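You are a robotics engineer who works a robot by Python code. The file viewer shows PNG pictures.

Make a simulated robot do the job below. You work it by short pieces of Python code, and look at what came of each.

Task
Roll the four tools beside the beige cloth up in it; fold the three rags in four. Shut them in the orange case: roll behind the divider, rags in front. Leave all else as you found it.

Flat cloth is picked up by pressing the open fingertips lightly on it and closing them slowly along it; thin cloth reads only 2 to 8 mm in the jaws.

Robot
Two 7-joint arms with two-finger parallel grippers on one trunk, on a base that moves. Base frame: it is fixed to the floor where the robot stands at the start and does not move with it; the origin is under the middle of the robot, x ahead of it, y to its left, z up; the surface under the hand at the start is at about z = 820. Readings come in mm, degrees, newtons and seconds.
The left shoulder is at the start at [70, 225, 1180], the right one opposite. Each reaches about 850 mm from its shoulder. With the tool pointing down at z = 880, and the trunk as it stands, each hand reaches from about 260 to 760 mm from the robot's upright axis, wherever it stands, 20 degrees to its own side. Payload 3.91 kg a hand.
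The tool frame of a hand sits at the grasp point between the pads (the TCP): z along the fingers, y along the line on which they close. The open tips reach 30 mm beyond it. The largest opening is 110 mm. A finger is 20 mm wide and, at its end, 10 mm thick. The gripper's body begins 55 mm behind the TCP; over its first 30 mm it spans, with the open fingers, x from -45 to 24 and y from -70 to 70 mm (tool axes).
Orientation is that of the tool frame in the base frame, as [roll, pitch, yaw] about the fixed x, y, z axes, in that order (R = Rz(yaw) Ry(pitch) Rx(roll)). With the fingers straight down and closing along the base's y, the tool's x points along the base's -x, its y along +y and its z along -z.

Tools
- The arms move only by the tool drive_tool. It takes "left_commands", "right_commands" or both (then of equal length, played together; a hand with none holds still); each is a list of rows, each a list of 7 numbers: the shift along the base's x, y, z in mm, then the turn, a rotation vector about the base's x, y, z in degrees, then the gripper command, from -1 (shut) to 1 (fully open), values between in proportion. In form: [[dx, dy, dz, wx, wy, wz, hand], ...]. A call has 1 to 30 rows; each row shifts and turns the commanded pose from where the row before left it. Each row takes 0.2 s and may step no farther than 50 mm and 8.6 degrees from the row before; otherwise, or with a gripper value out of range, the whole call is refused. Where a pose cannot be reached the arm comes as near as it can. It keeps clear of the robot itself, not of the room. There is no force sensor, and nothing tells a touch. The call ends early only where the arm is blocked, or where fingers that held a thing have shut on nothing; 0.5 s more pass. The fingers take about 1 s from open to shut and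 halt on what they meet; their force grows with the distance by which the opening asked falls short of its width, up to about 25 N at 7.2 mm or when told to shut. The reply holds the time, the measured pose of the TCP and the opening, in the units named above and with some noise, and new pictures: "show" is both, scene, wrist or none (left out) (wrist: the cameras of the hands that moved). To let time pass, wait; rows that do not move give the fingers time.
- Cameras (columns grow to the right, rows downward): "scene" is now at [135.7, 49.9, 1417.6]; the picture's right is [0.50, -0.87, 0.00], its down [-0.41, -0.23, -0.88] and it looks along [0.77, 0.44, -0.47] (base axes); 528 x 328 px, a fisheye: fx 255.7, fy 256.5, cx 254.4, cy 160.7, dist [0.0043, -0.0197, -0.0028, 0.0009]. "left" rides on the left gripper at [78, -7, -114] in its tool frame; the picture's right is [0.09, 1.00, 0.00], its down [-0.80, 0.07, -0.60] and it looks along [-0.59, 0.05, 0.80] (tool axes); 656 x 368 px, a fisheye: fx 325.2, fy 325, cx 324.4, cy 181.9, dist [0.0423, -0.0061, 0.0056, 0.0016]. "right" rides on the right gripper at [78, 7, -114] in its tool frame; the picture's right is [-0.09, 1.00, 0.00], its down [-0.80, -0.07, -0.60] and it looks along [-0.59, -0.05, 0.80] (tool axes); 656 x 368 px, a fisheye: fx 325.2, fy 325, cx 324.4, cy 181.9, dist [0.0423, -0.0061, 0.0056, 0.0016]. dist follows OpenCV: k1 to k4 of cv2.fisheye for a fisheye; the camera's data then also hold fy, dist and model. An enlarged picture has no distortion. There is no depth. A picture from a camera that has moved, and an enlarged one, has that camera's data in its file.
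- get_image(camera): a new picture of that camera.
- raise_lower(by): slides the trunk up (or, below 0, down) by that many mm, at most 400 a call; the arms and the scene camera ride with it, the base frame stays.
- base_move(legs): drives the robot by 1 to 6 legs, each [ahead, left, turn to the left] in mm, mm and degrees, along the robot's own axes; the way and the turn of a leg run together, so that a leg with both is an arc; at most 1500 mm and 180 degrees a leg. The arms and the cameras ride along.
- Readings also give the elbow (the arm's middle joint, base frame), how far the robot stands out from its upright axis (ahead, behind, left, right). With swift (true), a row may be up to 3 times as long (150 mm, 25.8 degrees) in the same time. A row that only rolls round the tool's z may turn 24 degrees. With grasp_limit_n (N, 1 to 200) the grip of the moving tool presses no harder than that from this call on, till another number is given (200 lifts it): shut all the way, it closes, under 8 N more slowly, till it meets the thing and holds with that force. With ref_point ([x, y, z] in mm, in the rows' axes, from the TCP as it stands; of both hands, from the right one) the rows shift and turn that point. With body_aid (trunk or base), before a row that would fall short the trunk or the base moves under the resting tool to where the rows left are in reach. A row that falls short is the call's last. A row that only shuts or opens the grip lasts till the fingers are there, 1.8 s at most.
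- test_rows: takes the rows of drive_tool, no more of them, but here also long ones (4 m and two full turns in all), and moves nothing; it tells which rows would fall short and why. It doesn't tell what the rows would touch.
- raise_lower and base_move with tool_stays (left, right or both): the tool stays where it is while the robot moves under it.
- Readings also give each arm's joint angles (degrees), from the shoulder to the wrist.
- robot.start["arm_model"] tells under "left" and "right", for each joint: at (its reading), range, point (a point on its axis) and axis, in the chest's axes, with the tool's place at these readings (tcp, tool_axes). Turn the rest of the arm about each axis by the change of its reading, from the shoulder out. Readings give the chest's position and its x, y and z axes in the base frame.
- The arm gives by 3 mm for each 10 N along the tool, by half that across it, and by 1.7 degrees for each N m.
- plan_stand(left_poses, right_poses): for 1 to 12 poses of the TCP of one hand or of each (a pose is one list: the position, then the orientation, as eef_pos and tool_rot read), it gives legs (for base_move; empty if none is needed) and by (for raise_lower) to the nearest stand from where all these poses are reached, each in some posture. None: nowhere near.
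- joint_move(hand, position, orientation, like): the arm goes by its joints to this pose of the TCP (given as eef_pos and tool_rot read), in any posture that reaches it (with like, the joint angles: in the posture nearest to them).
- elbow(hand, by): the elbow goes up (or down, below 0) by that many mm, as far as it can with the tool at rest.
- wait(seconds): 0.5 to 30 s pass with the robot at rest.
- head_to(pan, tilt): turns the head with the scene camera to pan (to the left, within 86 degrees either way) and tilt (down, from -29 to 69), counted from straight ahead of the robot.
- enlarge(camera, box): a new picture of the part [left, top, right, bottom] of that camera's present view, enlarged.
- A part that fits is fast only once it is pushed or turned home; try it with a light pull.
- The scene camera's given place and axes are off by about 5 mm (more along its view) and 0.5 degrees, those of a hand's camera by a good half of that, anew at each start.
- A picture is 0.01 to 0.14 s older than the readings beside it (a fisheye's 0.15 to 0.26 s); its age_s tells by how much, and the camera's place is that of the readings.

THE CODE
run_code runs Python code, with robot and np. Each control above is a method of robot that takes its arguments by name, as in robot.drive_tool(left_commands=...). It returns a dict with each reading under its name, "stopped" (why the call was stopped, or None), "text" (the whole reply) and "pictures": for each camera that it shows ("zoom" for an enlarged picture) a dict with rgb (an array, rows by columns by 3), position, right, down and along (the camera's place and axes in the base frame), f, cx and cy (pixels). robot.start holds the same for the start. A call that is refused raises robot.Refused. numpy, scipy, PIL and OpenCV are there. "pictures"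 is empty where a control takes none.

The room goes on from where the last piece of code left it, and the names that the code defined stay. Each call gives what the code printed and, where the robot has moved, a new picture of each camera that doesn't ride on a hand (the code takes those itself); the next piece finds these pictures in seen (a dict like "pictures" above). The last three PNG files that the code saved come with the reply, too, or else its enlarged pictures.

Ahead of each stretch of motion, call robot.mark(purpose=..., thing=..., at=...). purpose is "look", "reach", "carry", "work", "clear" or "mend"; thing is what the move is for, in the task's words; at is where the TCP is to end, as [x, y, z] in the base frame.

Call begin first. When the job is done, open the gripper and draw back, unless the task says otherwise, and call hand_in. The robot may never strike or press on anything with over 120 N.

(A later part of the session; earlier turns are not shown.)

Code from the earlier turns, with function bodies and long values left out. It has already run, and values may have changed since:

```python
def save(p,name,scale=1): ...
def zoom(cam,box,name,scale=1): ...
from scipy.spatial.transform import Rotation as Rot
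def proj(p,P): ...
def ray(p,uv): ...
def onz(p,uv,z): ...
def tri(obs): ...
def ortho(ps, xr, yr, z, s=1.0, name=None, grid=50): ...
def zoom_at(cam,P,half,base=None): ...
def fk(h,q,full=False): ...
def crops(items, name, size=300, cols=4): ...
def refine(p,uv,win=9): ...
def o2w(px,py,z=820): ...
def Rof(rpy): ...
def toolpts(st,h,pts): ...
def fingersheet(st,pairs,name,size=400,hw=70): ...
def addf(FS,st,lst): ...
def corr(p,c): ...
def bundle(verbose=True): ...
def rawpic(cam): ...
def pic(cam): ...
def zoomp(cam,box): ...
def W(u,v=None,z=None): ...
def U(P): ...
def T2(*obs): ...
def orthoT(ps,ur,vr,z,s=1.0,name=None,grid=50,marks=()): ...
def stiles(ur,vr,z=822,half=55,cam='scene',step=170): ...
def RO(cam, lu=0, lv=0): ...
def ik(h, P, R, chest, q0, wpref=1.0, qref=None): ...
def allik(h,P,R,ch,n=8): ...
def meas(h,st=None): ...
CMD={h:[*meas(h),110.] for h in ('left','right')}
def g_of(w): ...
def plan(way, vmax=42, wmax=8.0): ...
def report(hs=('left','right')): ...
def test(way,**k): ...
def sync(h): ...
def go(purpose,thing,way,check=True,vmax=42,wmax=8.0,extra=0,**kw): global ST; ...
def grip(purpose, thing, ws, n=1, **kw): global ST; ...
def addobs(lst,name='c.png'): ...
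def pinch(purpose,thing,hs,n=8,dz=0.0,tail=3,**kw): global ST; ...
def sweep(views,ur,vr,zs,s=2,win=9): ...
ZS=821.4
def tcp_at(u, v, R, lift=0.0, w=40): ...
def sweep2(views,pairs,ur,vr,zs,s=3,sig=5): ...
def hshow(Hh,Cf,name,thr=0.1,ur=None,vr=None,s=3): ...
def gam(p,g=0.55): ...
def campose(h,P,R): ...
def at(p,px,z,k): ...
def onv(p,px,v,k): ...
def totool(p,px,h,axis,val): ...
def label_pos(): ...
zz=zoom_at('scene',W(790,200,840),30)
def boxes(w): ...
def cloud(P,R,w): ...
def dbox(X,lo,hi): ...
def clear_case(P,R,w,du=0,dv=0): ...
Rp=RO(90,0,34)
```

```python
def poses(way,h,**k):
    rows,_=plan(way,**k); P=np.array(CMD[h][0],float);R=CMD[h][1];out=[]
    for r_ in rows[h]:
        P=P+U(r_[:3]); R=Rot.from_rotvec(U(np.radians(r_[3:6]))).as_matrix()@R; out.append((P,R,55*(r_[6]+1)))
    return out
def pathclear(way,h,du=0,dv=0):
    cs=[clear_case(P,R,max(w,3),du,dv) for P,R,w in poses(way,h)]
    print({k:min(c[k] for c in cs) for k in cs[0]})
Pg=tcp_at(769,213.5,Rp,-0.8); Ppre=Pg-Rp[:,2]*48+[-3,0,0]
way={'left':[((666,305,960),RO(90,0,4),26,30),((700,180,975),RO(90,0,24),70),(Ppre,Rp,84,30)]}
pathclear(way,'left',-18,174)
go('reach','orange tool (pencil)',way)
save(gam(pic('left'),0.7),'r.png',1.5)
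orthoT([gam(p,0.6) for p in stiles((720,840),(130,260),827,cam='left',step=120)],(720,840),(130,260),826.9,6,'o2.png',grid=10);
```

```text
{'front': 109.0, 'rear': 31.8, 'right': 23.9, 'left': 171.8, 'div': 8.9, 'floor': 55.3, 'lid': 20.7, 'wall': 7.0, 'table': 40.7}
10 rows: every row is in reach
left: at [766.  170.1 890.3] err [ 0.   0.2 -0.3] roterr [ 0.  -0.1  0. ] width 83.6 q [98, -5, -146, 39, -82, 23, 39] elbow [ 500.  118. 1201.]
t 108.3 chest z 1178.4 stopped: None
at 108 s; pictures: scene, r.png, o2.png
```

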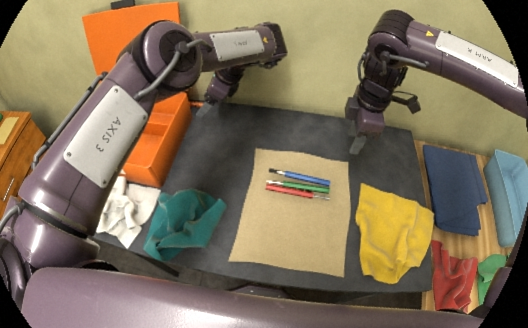

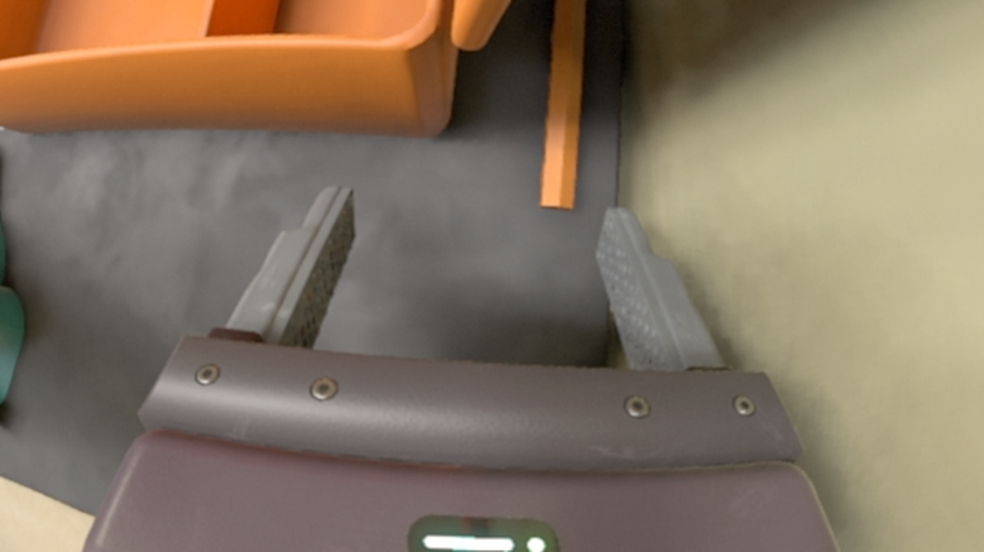

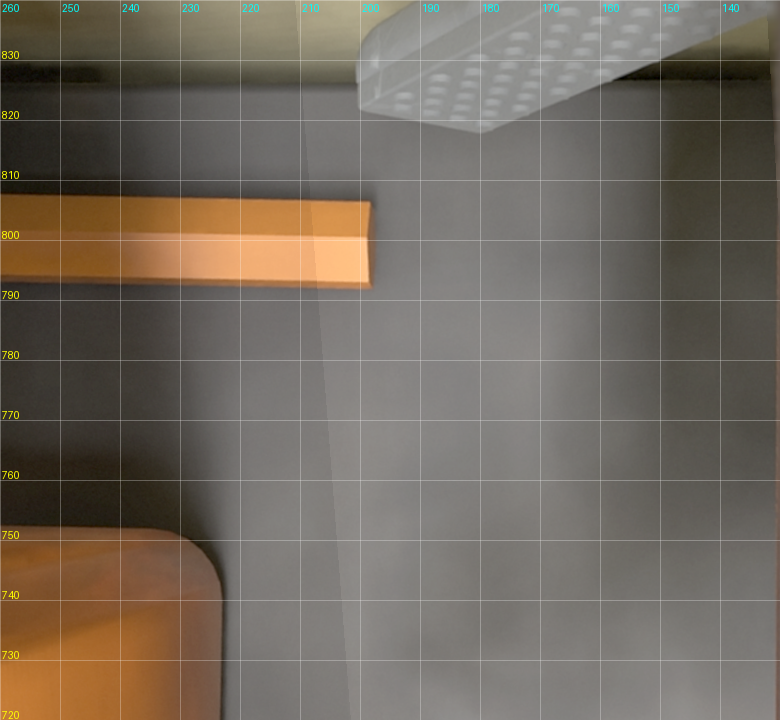

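```python
Pg=tcp_at(767.3,213.3,Rp,-0.6)
go('reach','orange tool (pencil)',{'left':[(Pg-Rp[:,2]*12,Rp,84,18),(Pg,Rp,84,7)]})
save(gam(pic('left'),0.7),'r0.png',1.5)
if abs(meas('left')[0]-Pg).max()<2:
    pinch('reach','orange tool (pencil)',['left'],n=10)
save(gam(pic('left'),0.7),'r.png',1.5)
```

```text
4 rows: every row is in reach
left: at [767.7 196.9 850.6] err [ 0.4  0.4 -0.4] roterr [ 0.  -0.1  0.1] width 83.6 q [92, -3, -147, 36, -79, 20, 38] elbow [ 503.  129. 1175.]
t 109.4 chest z 1178.5 stopped: None
left: at [768.2 197.  852.3] err [0.9 0.5 1.3] roterr [ 0.3 -0.3 -0. ] width 12.2 q [92, -3, -146, 36, -79, 20, 38] elbow [ 503.  130. 1175.]
t 113.8 chest z 1178.4 stopped: None
at 114 s; pictures: scene, r0.png, r.png
```

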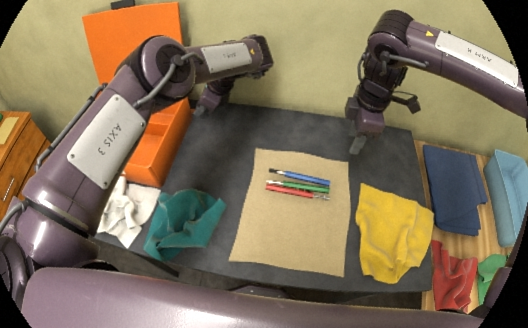

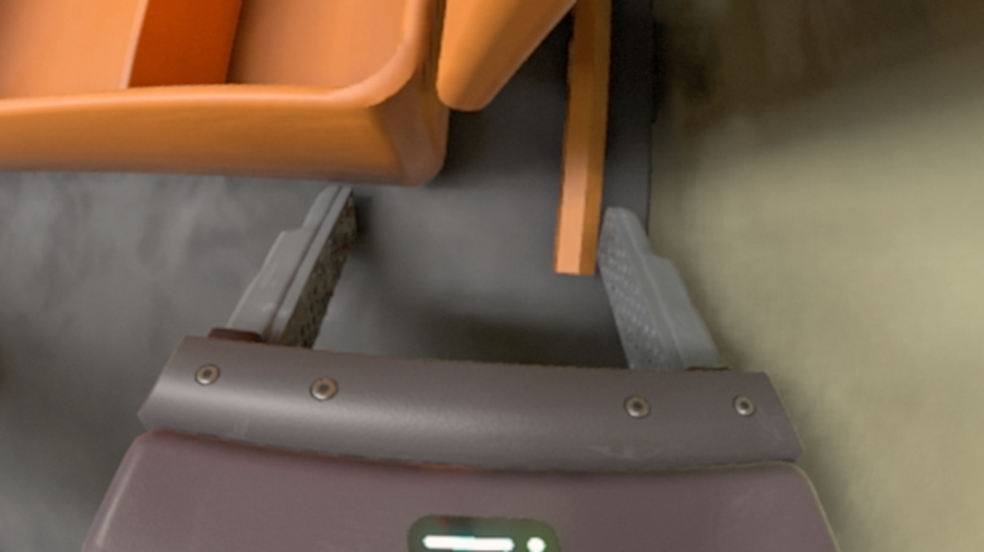

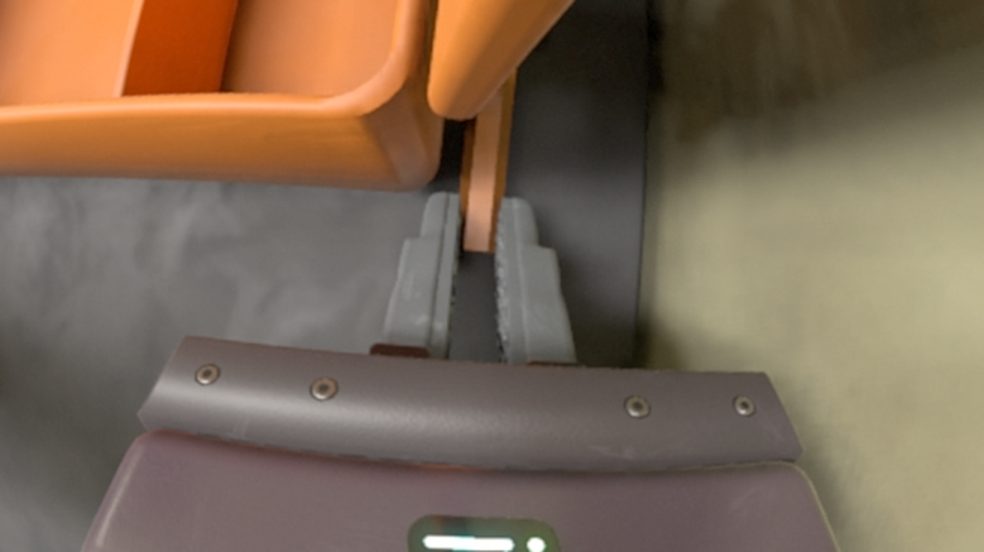

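```python
P0=CMD['left'][0].copy()
go('carry','orange tool (pencil)',{'left':[(P0+[0,-12,2.5],None,0,5),(P0+[-2,-70,4],None,0,14),(P0+[-12,-150,6],None,0,20)]})
save(gam(pic('left'),0.7),'r.png',1.5)
orthoT([gam(p,0.7) for p in stiles((700,840),(20,260),830,step=120)],(700,840),(20,260),830,5,'o2.png',grid=10);
```

```text
11 rows: left hand would fall short: row 7, 9, 11 (row 7: joint 3, 5 at its end (1 is at the shoulder); short by 17.0 mm and 1.0 degrees; another posture of the arm reaches the last pose; with body_aid the robot looks for a place from which the rows are in reach)
Traceback (most recent call last):
  File "code62", line 3, in <module>
    go('carry','orange tool (pencil)',{'left':[(P0+[0,-12,2.5],None,0,5),(P0+[-2,-70,4],None,0,14),(P0+[-12,-150,6],None,0,20)]})
    ~~^^^^^^^^^^^^^^^^^^^^^^^^^^^^^^^^^^^^^^^^^^^^^^^^^^^^^^^^^^^^^^^^^^^^^^^^^^^^^^^^^^^^^^^^^^^^^^^^^^^^^^^^^^^^^^^^^^^^^^^^^^^
  File "code15", line 63, in go
    if check and not test(way,vmax=vmax,wmax=wmax): raise RuntimeError('out of reach')
                                                    ^^^^^^^^^^^^^^^^^^^^^^^^^^^^^^^^^^
RuntimeError: out of reach
at 114 s; pictures: scene
```

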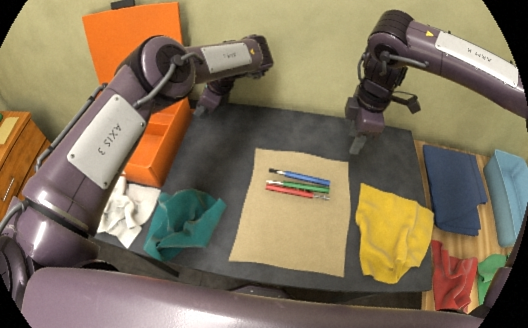

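```python
def about(P,R,pt,rv):
    Q=Rot.from_rotvec(np.radians(rv)).as_matrix(); return pt+Q@(P-pt),Q@R
pt=np.array([768,211,826.9])
def tl(a,d):
    P,R=about(P0,Rp,pt,[0,-a,0]); return P+d,R
way={'left':[(P0+[0,-10,2.5],None,0,5),(*tl(9,[-1,-65,6]),0,14),(*tl(15,[-8,-145,8]),0,20)]}
print([clear_case(P,R,13,-21,173) for P,R,w in poses(way,'left')][::3])
go('carry','orange tool (pencil)',way)
save(gam(pic('left'),0.7),'r.png',1.5)
orthoT([gam(p,0.7) for p in stiles((700,840),(20,260),830,step=120)],(700,840),(20,260),830,5,'o2.png',grid=10);
```

```text
[{'front': 207.7, 'rear': 6.7, 'right': 6.7, 'left': 333.7, 'div': 68.2, 'floor': 11.0, 'lid': 4.2, 'wall': 6.7, 'table': 2.1}, {'front': 209.4, 'rear': 30.6, 'right': 30.6, 'left': 357.6, 'div': 82.6, 'floor': 32.4, 'lid': 28.1, 'wall': 9.9, 'table': 4.1}, {'front': 219.1, 'rear': 75.2, 'right': 75.2, 'left': 402.2, 'div': 111.1, 'floor': 76.0, 'lid': 72.8, 'wall': 18.3, 'table': 4.6}, {'front': 241.6, 'rear': 136.2, 'right': 136.2, 'left': 463.2, 'div': 156.0, 'floor': 136.7, 'lid': 135.3, 'wall': 28.6, 'table': 4.9}]
11 rows: every row is in reach
left: at [752.6  52.1 857.5] err [-0.5  0.6 -0.5] roterr [0.2 0.2 0.1] width 12.2 q [95, -13, -136, 45, -82, 6, 62] elbow [ 493.   76. 1188.]
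t 117.1 chest z 1178.4 stopped: None
at 117 s; pictures: scene, r.png, o2.png
```

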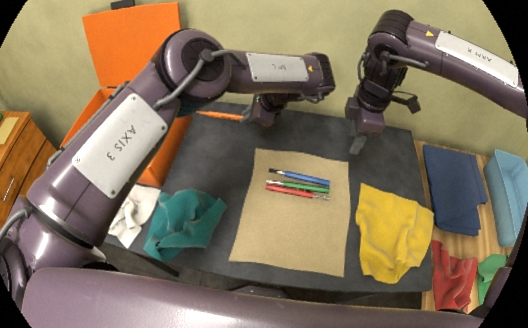

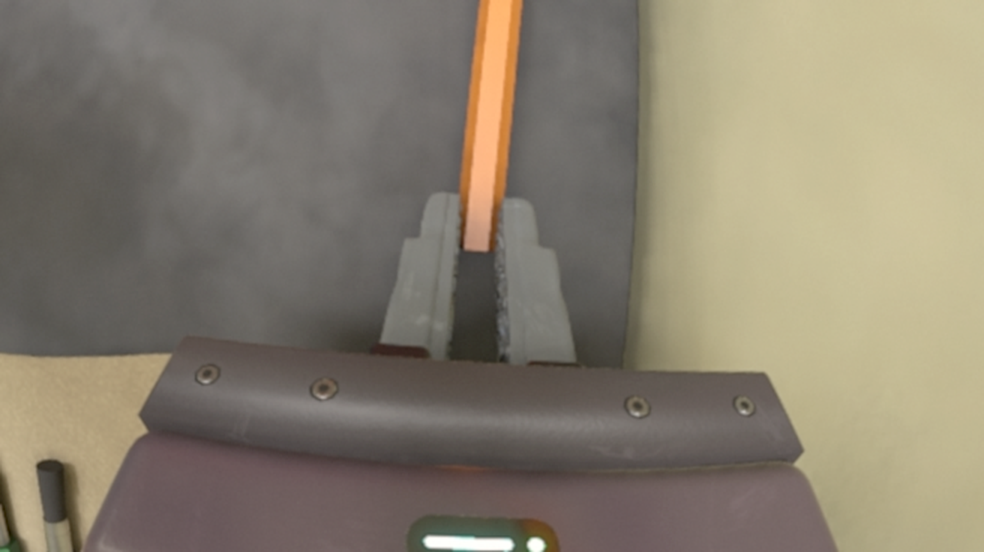

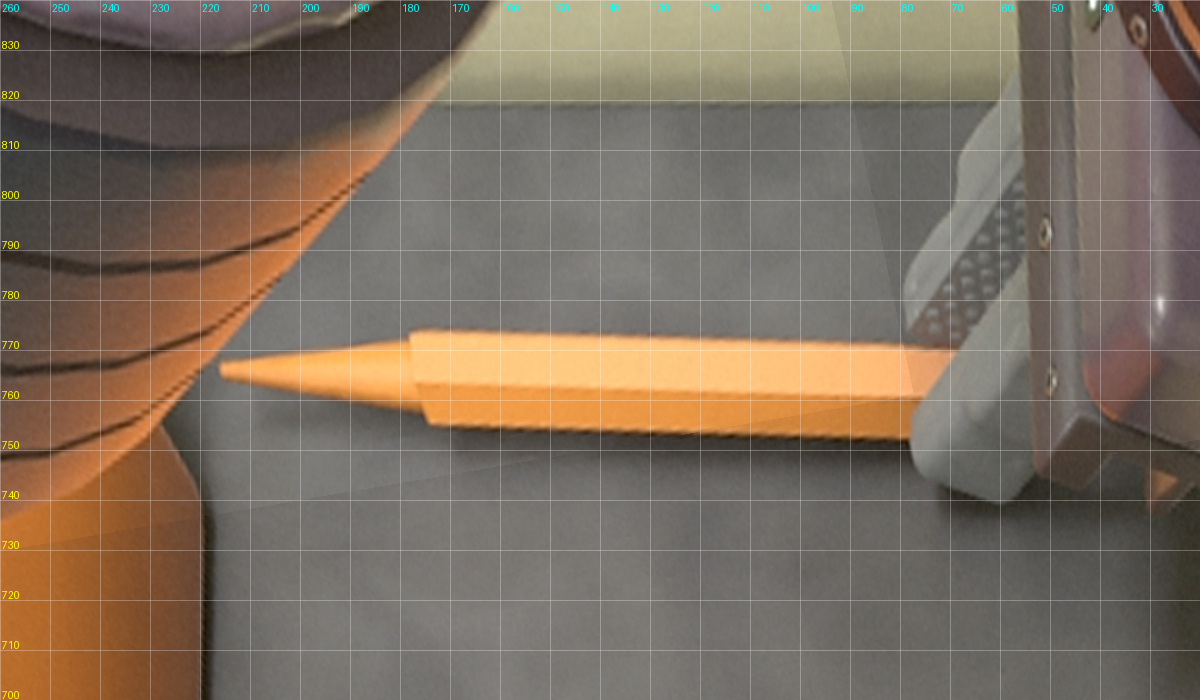

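```python
def yawR(a,R): return Rot.from_euler('z',a,degrees=True).as_matrix()@R
Rn=CMD['left'][1]
way={'left':[((715,50,890),yawR(-8,Rn),0,25),((625,35,915),yawR(-60,Rp),0),((560,10,910),yawR(-120,Rp),0),((527,-18,880),yawR(-178,Rp),0),((526.5,-20,855.2),yawR(-180,Rp),0,10)]}
go('carry','orange tool (pencil)',way)
save(gam(pic('left'),0.8),'r.png',1.5)
orthoT(stiles((480,680),(-240,30),828,step=140),(480,680),(-240,30),829,4,'o1.png',grid=20);
```

```text
26 rows: every row is in reach
left: at [526.3 -19.1 854.6] err [-0.2  0.9 -0.6] roterr [ 0.  -0.   0.2] width 12.2 q [100, 47, -124, 120, -32, 6, -111] elbow [ 418.  363. 1207.]
t 123.4 chest z 1179.0 stopped: None
at 123 s; pictures: scene, r.png, o1.png
```

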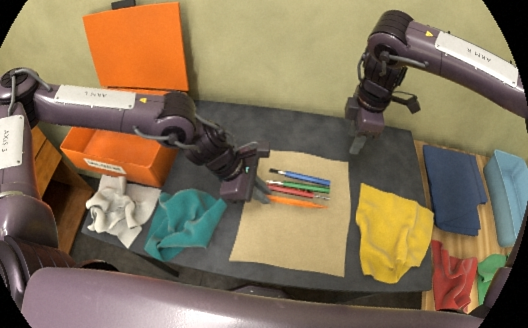

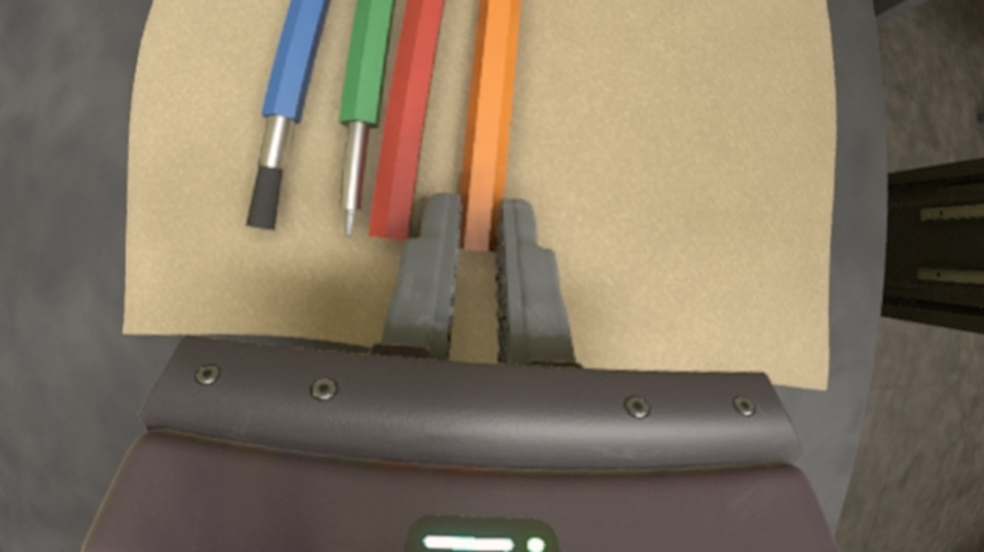

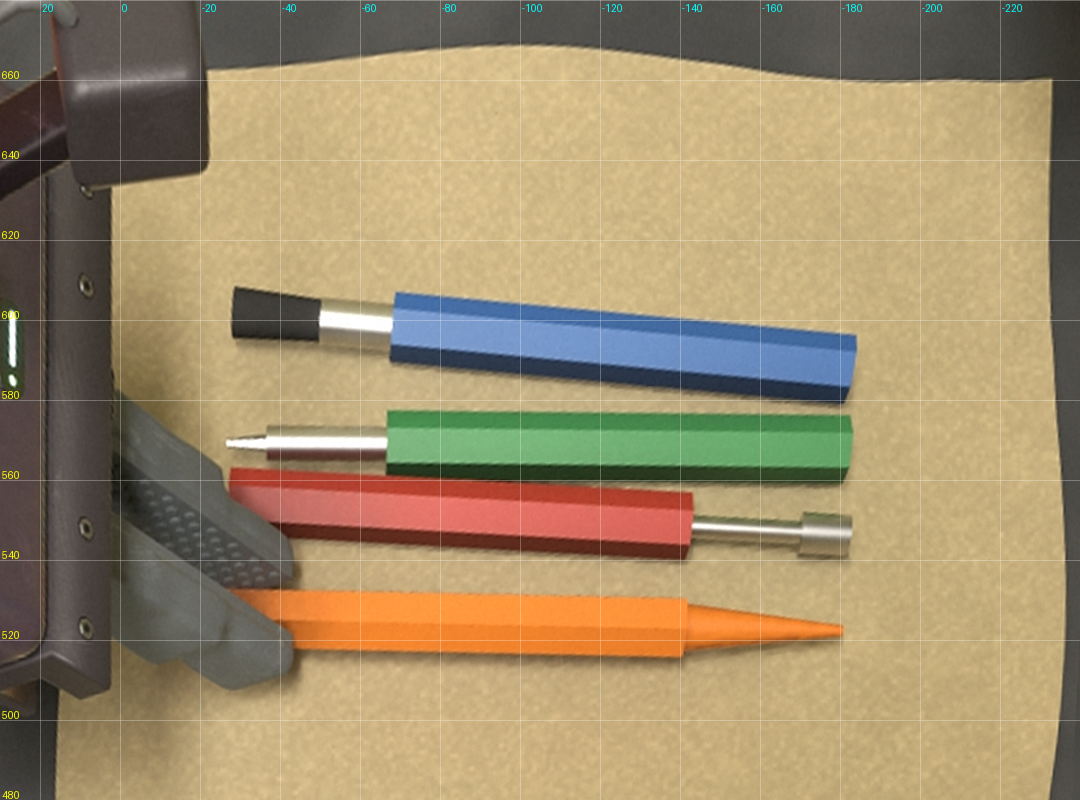

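```python
grip('clear','orange tool (pencil)',{'left':19})
way={'left':[((526,5,900),RO(-85,0,-30),20,22),((590,150,995),RO(-10,0,-10),26),((660,300,975),RO(80),30),((666,313,925),RO(89.2),30,25)]}
pathclear(way,'left',-18,174)
go('reach','orange case',way)
orthoT(stiles((620,720),(240,400),880,cam='left',step=100),(620,720),(240,400),879,5,'o2.png',grid=20);
print(label_pos())
```

```text
left: at [526.5 -19.3 855.1] err [-0.   0.7 -0.1] roterr [-0.1  0.1  0.2] width 19.0 q [100, 47, -124, 120, -32, 6, -111] elbow [ 418.  363. 1207.]
t 124.2 chest z 1179.0 stopped: None
{'front': 97.0, 'rear': 55.9, 'right': 41.1, 'left': 175.1, 'div': 18.5, 'floor': 71.0, 'lid': 45.4, 'wall': 107.7, 'table': 21.6}
26 rows: every row is in reach
left: at [667.1 314.3 924.2] err [ 1.1  1.3 -0.8] roterr [-0.1  0.2  0.2] width 31.2 q [113, 52, -124, 81, -77, 16, 25] elbow [ 388.  382. 1246.]
t 130.6 chest z 1178.9 stopped: None
[array([-16. , 175.8,  -0. ]), array([-17., 174.,   0.])]
at 131 s; pictures: scene, o2.png
```

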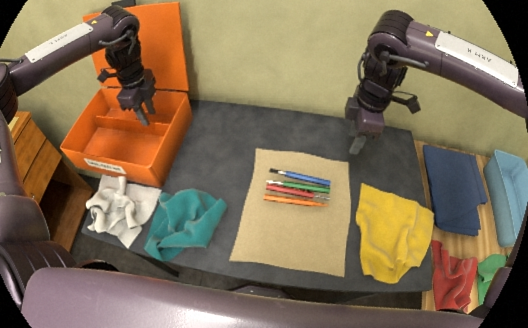

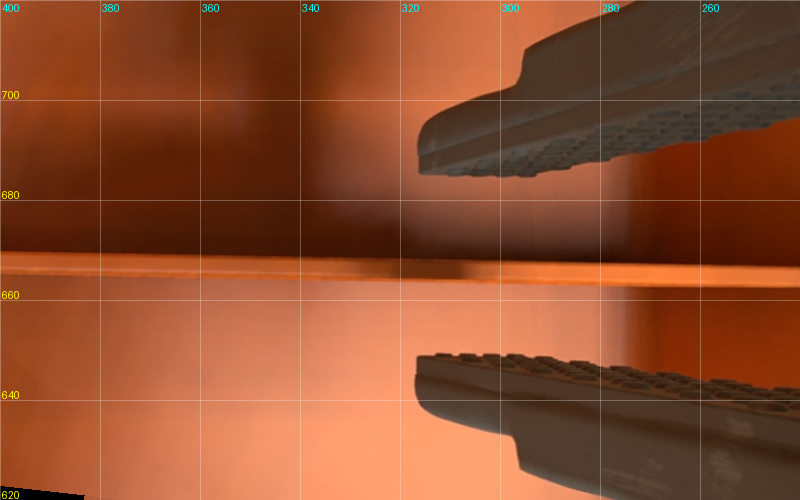

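```python
CMD['left'][0]=CMD['left'][0]+[0.6,0.8,-0.5]
go('reach','orange case',{'left':[((666.3,313,883),RO(88.9),24,20)]})
grip('reach','orange case',{'left':0})
go('carry','orange case (back to its place)',{'left':[((682,285,883),RO(90),0,8),((684.5,180,883),RO(90.3),0,15),((685,136.5,883),RO(90.3),0,9)]})
CASE=np.array([-1,0.,0]); print(label_pos())
orthoT(stiles((500,800),(0,420),900,step=150),(480,840),(0,480),917,2.2,'o1.png',grid=20);
```

```text
3 rows: every row is in reach
left: at [666.4 313.3 882.9] err [ 0.1  0.3 -0.1] roterr [-0.1 -0.1  0. ] width 23.9 q [109, 52, -127, 81, -70, 15, 26] elbow [ 393.  381. 1234.]
t 131.8 chest z 1179.4 stopped: None
left: at [666.3 313.6 882.5] err [-0.   0.6 -0.5] roterr [-0.2 -0.1  0.1] width 3.8 q [109, 52, -127, 81, -70, 15, 26] elbow [ 392.  381. 1234.]
t 133.0 chest z 1179.4 stopped: None
16 rows: every row is in reach
left: at [684.1 135.4 881. ] err [-0.9 -1.1 -2. ] roterr [-0.4 -0.   0.2] width 3.8 q [103, 34, -117, 83, -71, 13, 50] elbow [ 458.  305. 1229.]
t 136.7 chest z 1179.4 stopped: None
[array([-2.1, -1.8,  0. ]), array([-1.8, -2.1,  0. ])]
at 137 s; pictures: scene, o1.png
```

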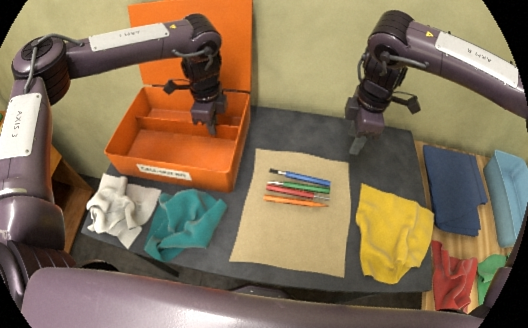

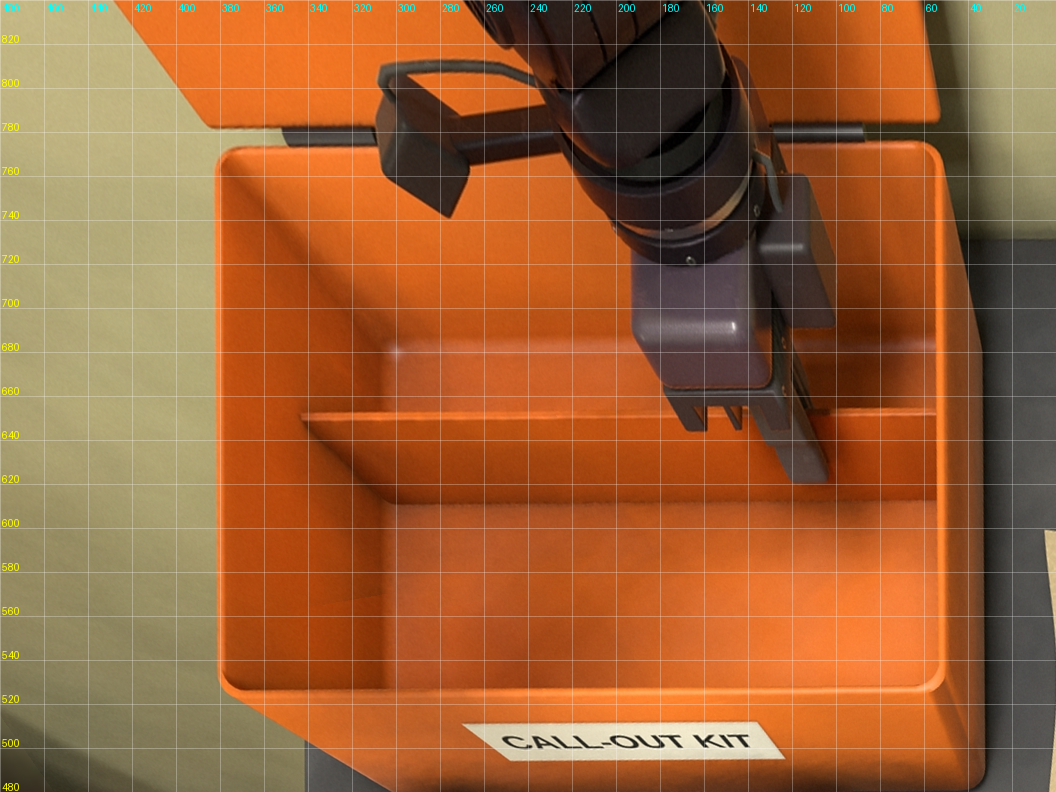

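```python
grip('clear','orange case',{'left':24})
RL=RO(90);RR=RO(-90)
way={'left':[((683,130,962),RL,28,30),((650,5,955),RL,42),((642,-12,872),RL,42,30)],
     'right':[((648,-212,940),RR,42),((642,-205,915),RR,42),((639,-202,872),RR,42,30)]}
pathclear(way,'left',-2,-2)
go('reach','beige cloth',way)
orthoT(stiles((580,700),(-60,40),821,cam='left',step=110),(580,700),(-60,40),820.5,5,'o1.png',grid=10);
orthoT(stiles((580,700),(-260,-160),821,cam='right',step=110),(580,700),(-260,-160),820.5,5,'o2.png',grid=10);
```

```text
left: at [684.5 136.  882.3] err [-0.5 -0.5 -0.7] roterr [0.1 0.1 0.2] width 23.9 q [103, 33, -117, 83, -72, 13, 50] elbow [ 460.  303. 1230.]
t 138.2 chest z 1179.4 stopped: None
{'front': 70.8, 'rear': 55.0, 'right': 12.1, 'left': 168.9, 'div': 10.1, 'floor': 55.0, 'lid': 40.9, 'wall': 89.3, 'table': 22.6}
10 rows: every row is in reach
left: at [641.3 -12.7 872.2] err [-0.7 -0.7  0.2] roterr [-0.   0.1  0.1] width 41.8 q [105, 14, -120, 88, -65, 16, 73] elbow [ 490.  213. 1247.]
right: at [ 640.  -201.8  871.4] err [ 1.   0.2 -0.6] roterr [-0.   0.1  0.2] width 42.9 q [105, 27, -120, 93, -67, 12, 65] elbow [ 472. -415. 1243.]
t 141.4 chest z 1179.2 stopped: None
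at 141 s; pictures: scene, o1.png, o2.png
```

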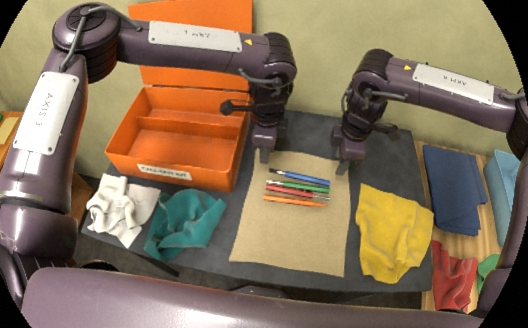

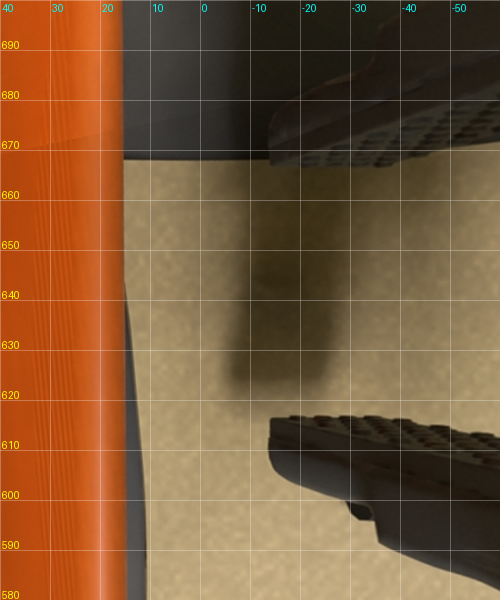

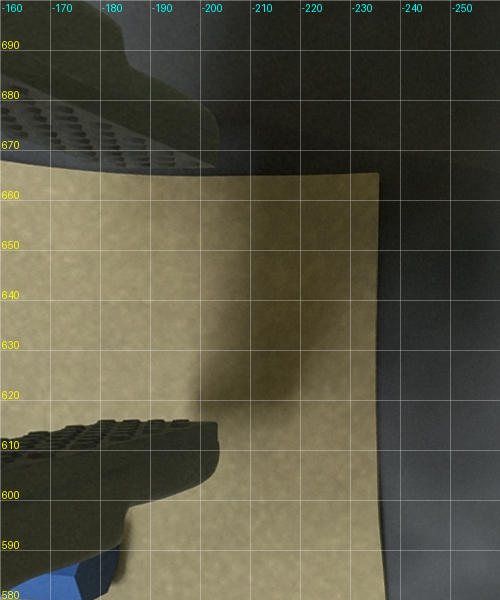

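```python
CMD['left'][0]+= [-0.5,-0.5,0]; CMD['right'][0]+=[0.7,0.2,-0.4]
go('reach','beige cloth',{'left':[((640,-12,856),RL,42,14),((640,-12,849.5),RL,42,6)],'right':[((637,-202,856),RR,42,14),((637,-202,849.5),RR,42,6)]})
pinch('reach','beige cloth',['left','right'],n=9,dz=0.5)
save(pic('left'),'l.png',1.3); save(pic('right'),'r.png',1.3)
save(zoom_at('scene',W(600,-106,830),75),'z1.png',1.8)
```

```text
3 rows: every row is in reach
left: at [640.5 -11.7 852.1] err [0.5 0.3 2.6] roterr [-0.1 -0.1  0.1] width 41.8 q [103, 14, -120, 86, -63, 14, 72] elbow [ 492.  211. 1235.]
right: at [ 637.5 -202.2  851.2] err [ 0.5 -0.2  1.7] roterr [ 0.  -0.1  0.2] width 41.8 q [103, 26, -120, 92, -65, 10, 65] elbow [ 475. -414. 1232.]
t 143.0 chest z 1179.2 stopped: None
left: at [640.9 -12.3 852.2] err [ 0.9 -0.3  2.2] roterr [-0.2  0.1 -0. ] width 2.3 q [103, 14, -120, 86, -64, 14, 72] elbow [ 492.  211. 1235.]
right: at [ 636.7 -202.5  851.3] err [-0.3 -0.5  1.3] roterr [ 0.1 -0.1  0.1] width 2.3 q [103, 27, -120, 93, -65, 10, 65] elbow [ 474. -415. 1232.]
t 146.8 chest z 1179.2 stopped: None
at 147 s; pictures: scene, l.png, r.png, z1.png
```

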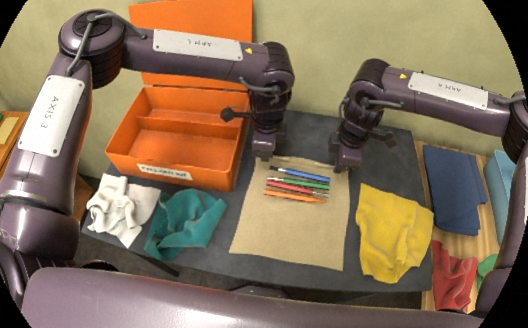

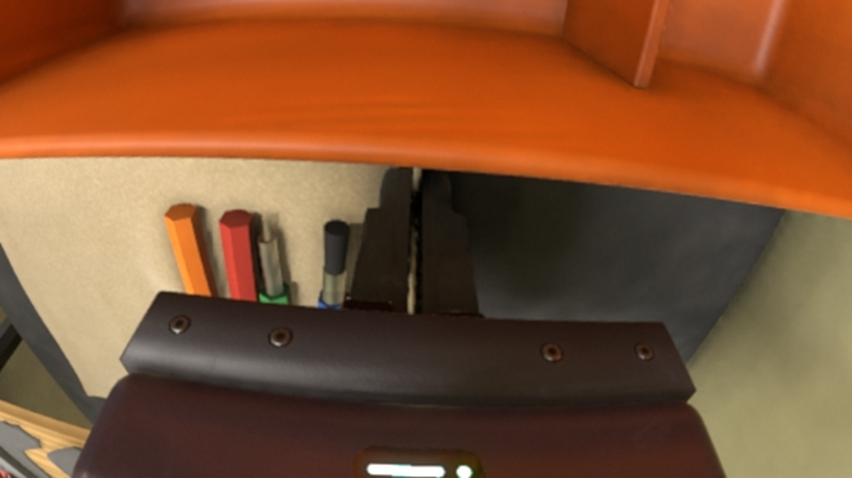

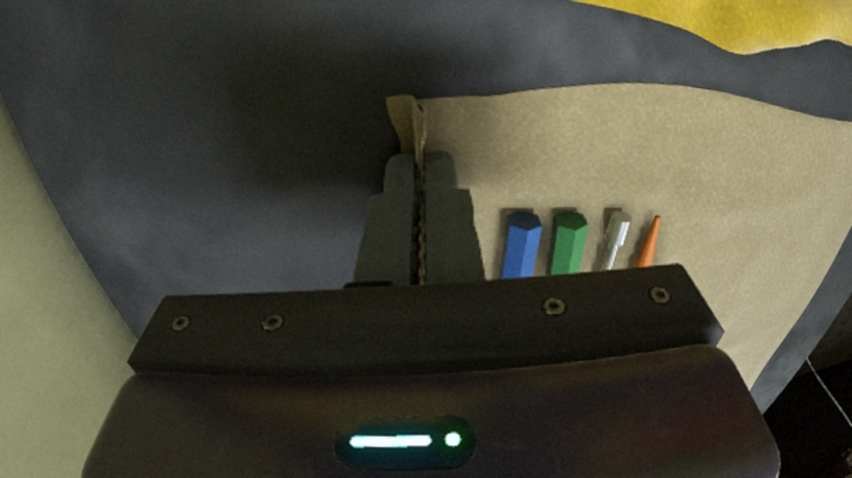

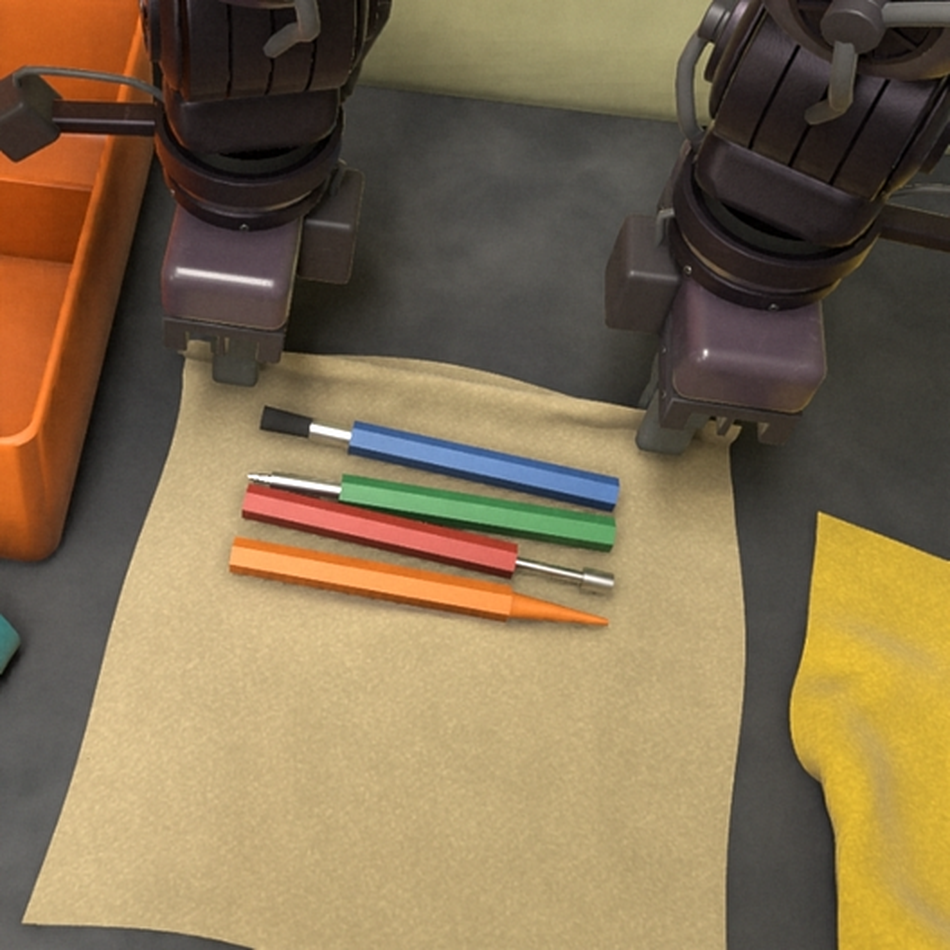

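```python
def tipP(u,v,hgt,R): return np.array([u,v,ZS+hgt])-R[:,2]*30
def both(pts,vl,vr,w=0):
    # pts: (u of tips, height of tips, lean, speed)
    return {'left':[(tipP(u,vl,z,RO(90,a)),RO(90,a),w,s) for u,z,a,s in pts],'right':[(tipP(u,vr,z,RO(-90,a)),RO(-90,a),w,s) for u,z,a,s in pts]}
go('work','beige cloth',both([(633,20,4,9),(612,42,12,12),(580,46,22,12)],-12,-202))
save(pic('left'),'l.png',1.3); save(pic('right'),'r.png',1.3)
save(zoom_at('scene',W(560,-106,830),70),'z1.png',1.8)
```

```text
9 rows: every row is in reach
left: at [568. -12. 895.] err [-0.8  0.  -0.2] roterr [-0.   0.1  0. ] width 2.3 q [111, 20, -118, 120, -65, -15, 96] elbow [ 474.  243. 1274.]
right: at [ 568.9 -202.2  896.1] err [ 0.1 -0.2  0.9] roterr [ 0.  -0.1  0.1] width 2.3 q [111, 37, -120, 126, -65, -18, 85] elbow [ 440. -462. 1260.]
t 149.7 chest z 1178.6 stopped: None
at 150 s; pictures: scene, l.png, r.png, z1.png
```

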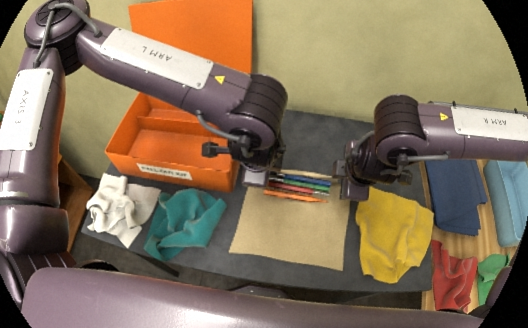

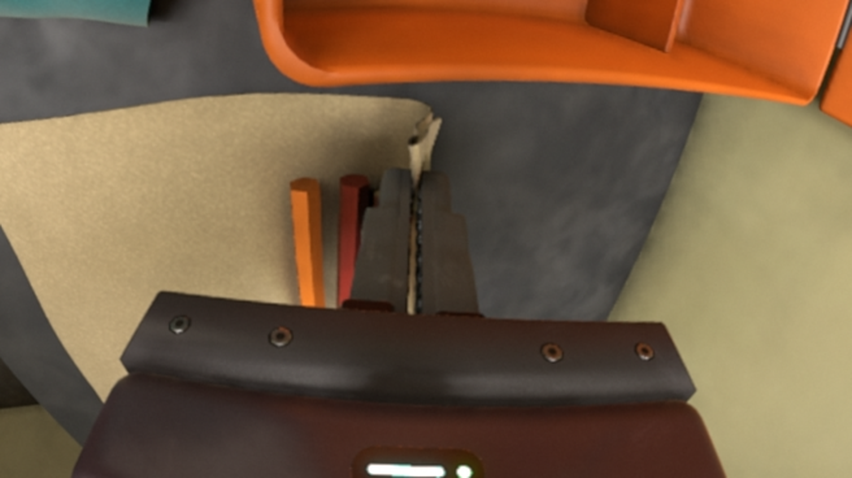

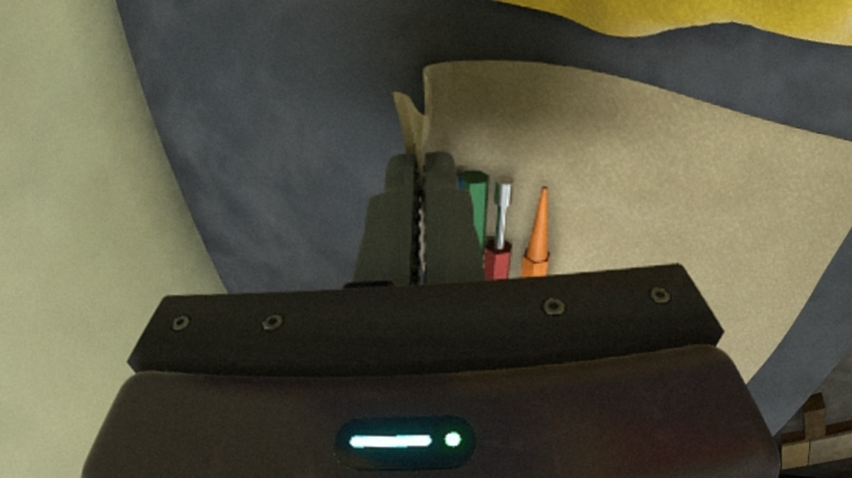

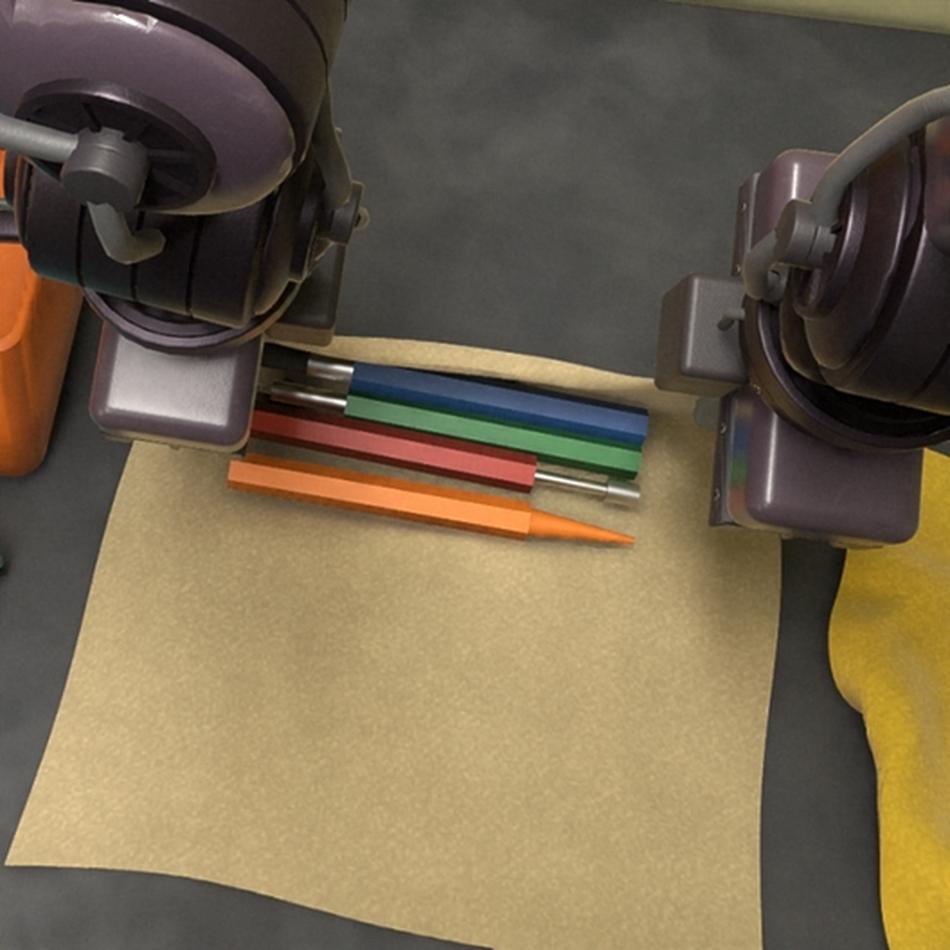

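```python
go('work','beige cloth',both([(550,40,28,11),(520,26,32,10)],-12,-202))
save(pic('left'),'l.png',1.3); save(pic('right'),'r.png',1.3)
save(zoom_at('scene',W(520,-106,830),70),'z1.png',1.8)
```

```text
7 rows: every row is in reach
left: at [504.  -12.  872.6] err [-0.1 -0.  -0.2] roterr [ 0.1 -0.  -0.1] width 2.3 q [108, 10, -121, 131, -74, -33, 120] elbow [ 490.  189. 1260.]
right: at [ 504.5 -202.5  873.5] err [ 0.4 -0.5  0.7] roterr [0.2 0.2 0.2] width 2.3 q [107, 31, -125, 139, -69, -40, 104] elbow [ 460. -437. 1246.]
t 151.8 chest z 1178.8 stopped: None
at 152 s; pictures: scene, l.png, r.png, z1.png
```

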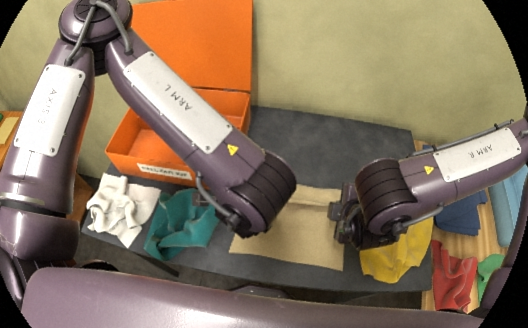

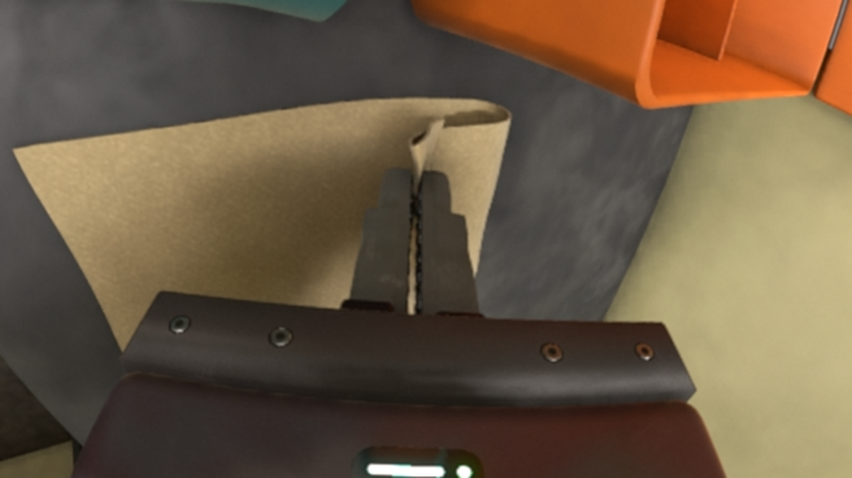

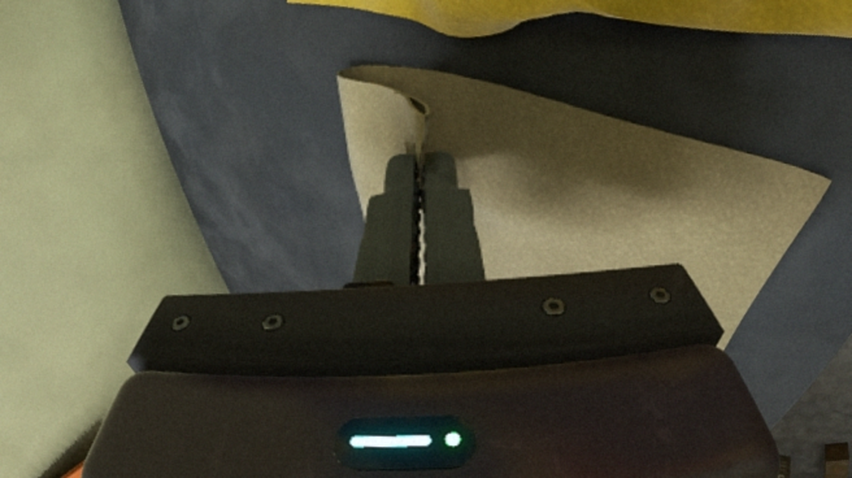

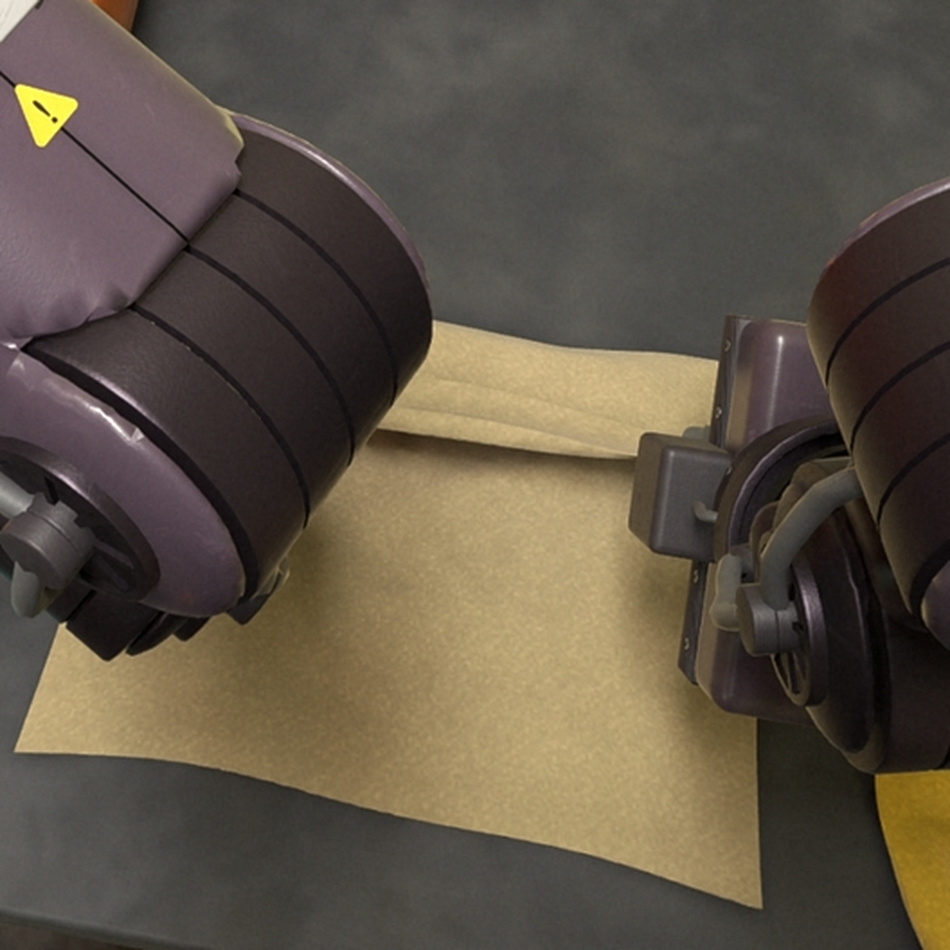

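```python
orthoT(stiles((350,620),(-260,40),828,step=140),(350,620),(-260,40),836,3,'o1.png',grid=20);
orthoT(stiles((440,620),(-100,40),828,cam='left',step=100),(440,620),(-100,40),830,4,'o2.png',grid=20);
orthoT(stiles((440,620),(-260,-120),828,cam='right',step=100),(440,620),(-260,-120),830,4,'o3.png',grid=20);
```

```text
at 152 s; pictures: o1.png, o2.png, o3.png
```

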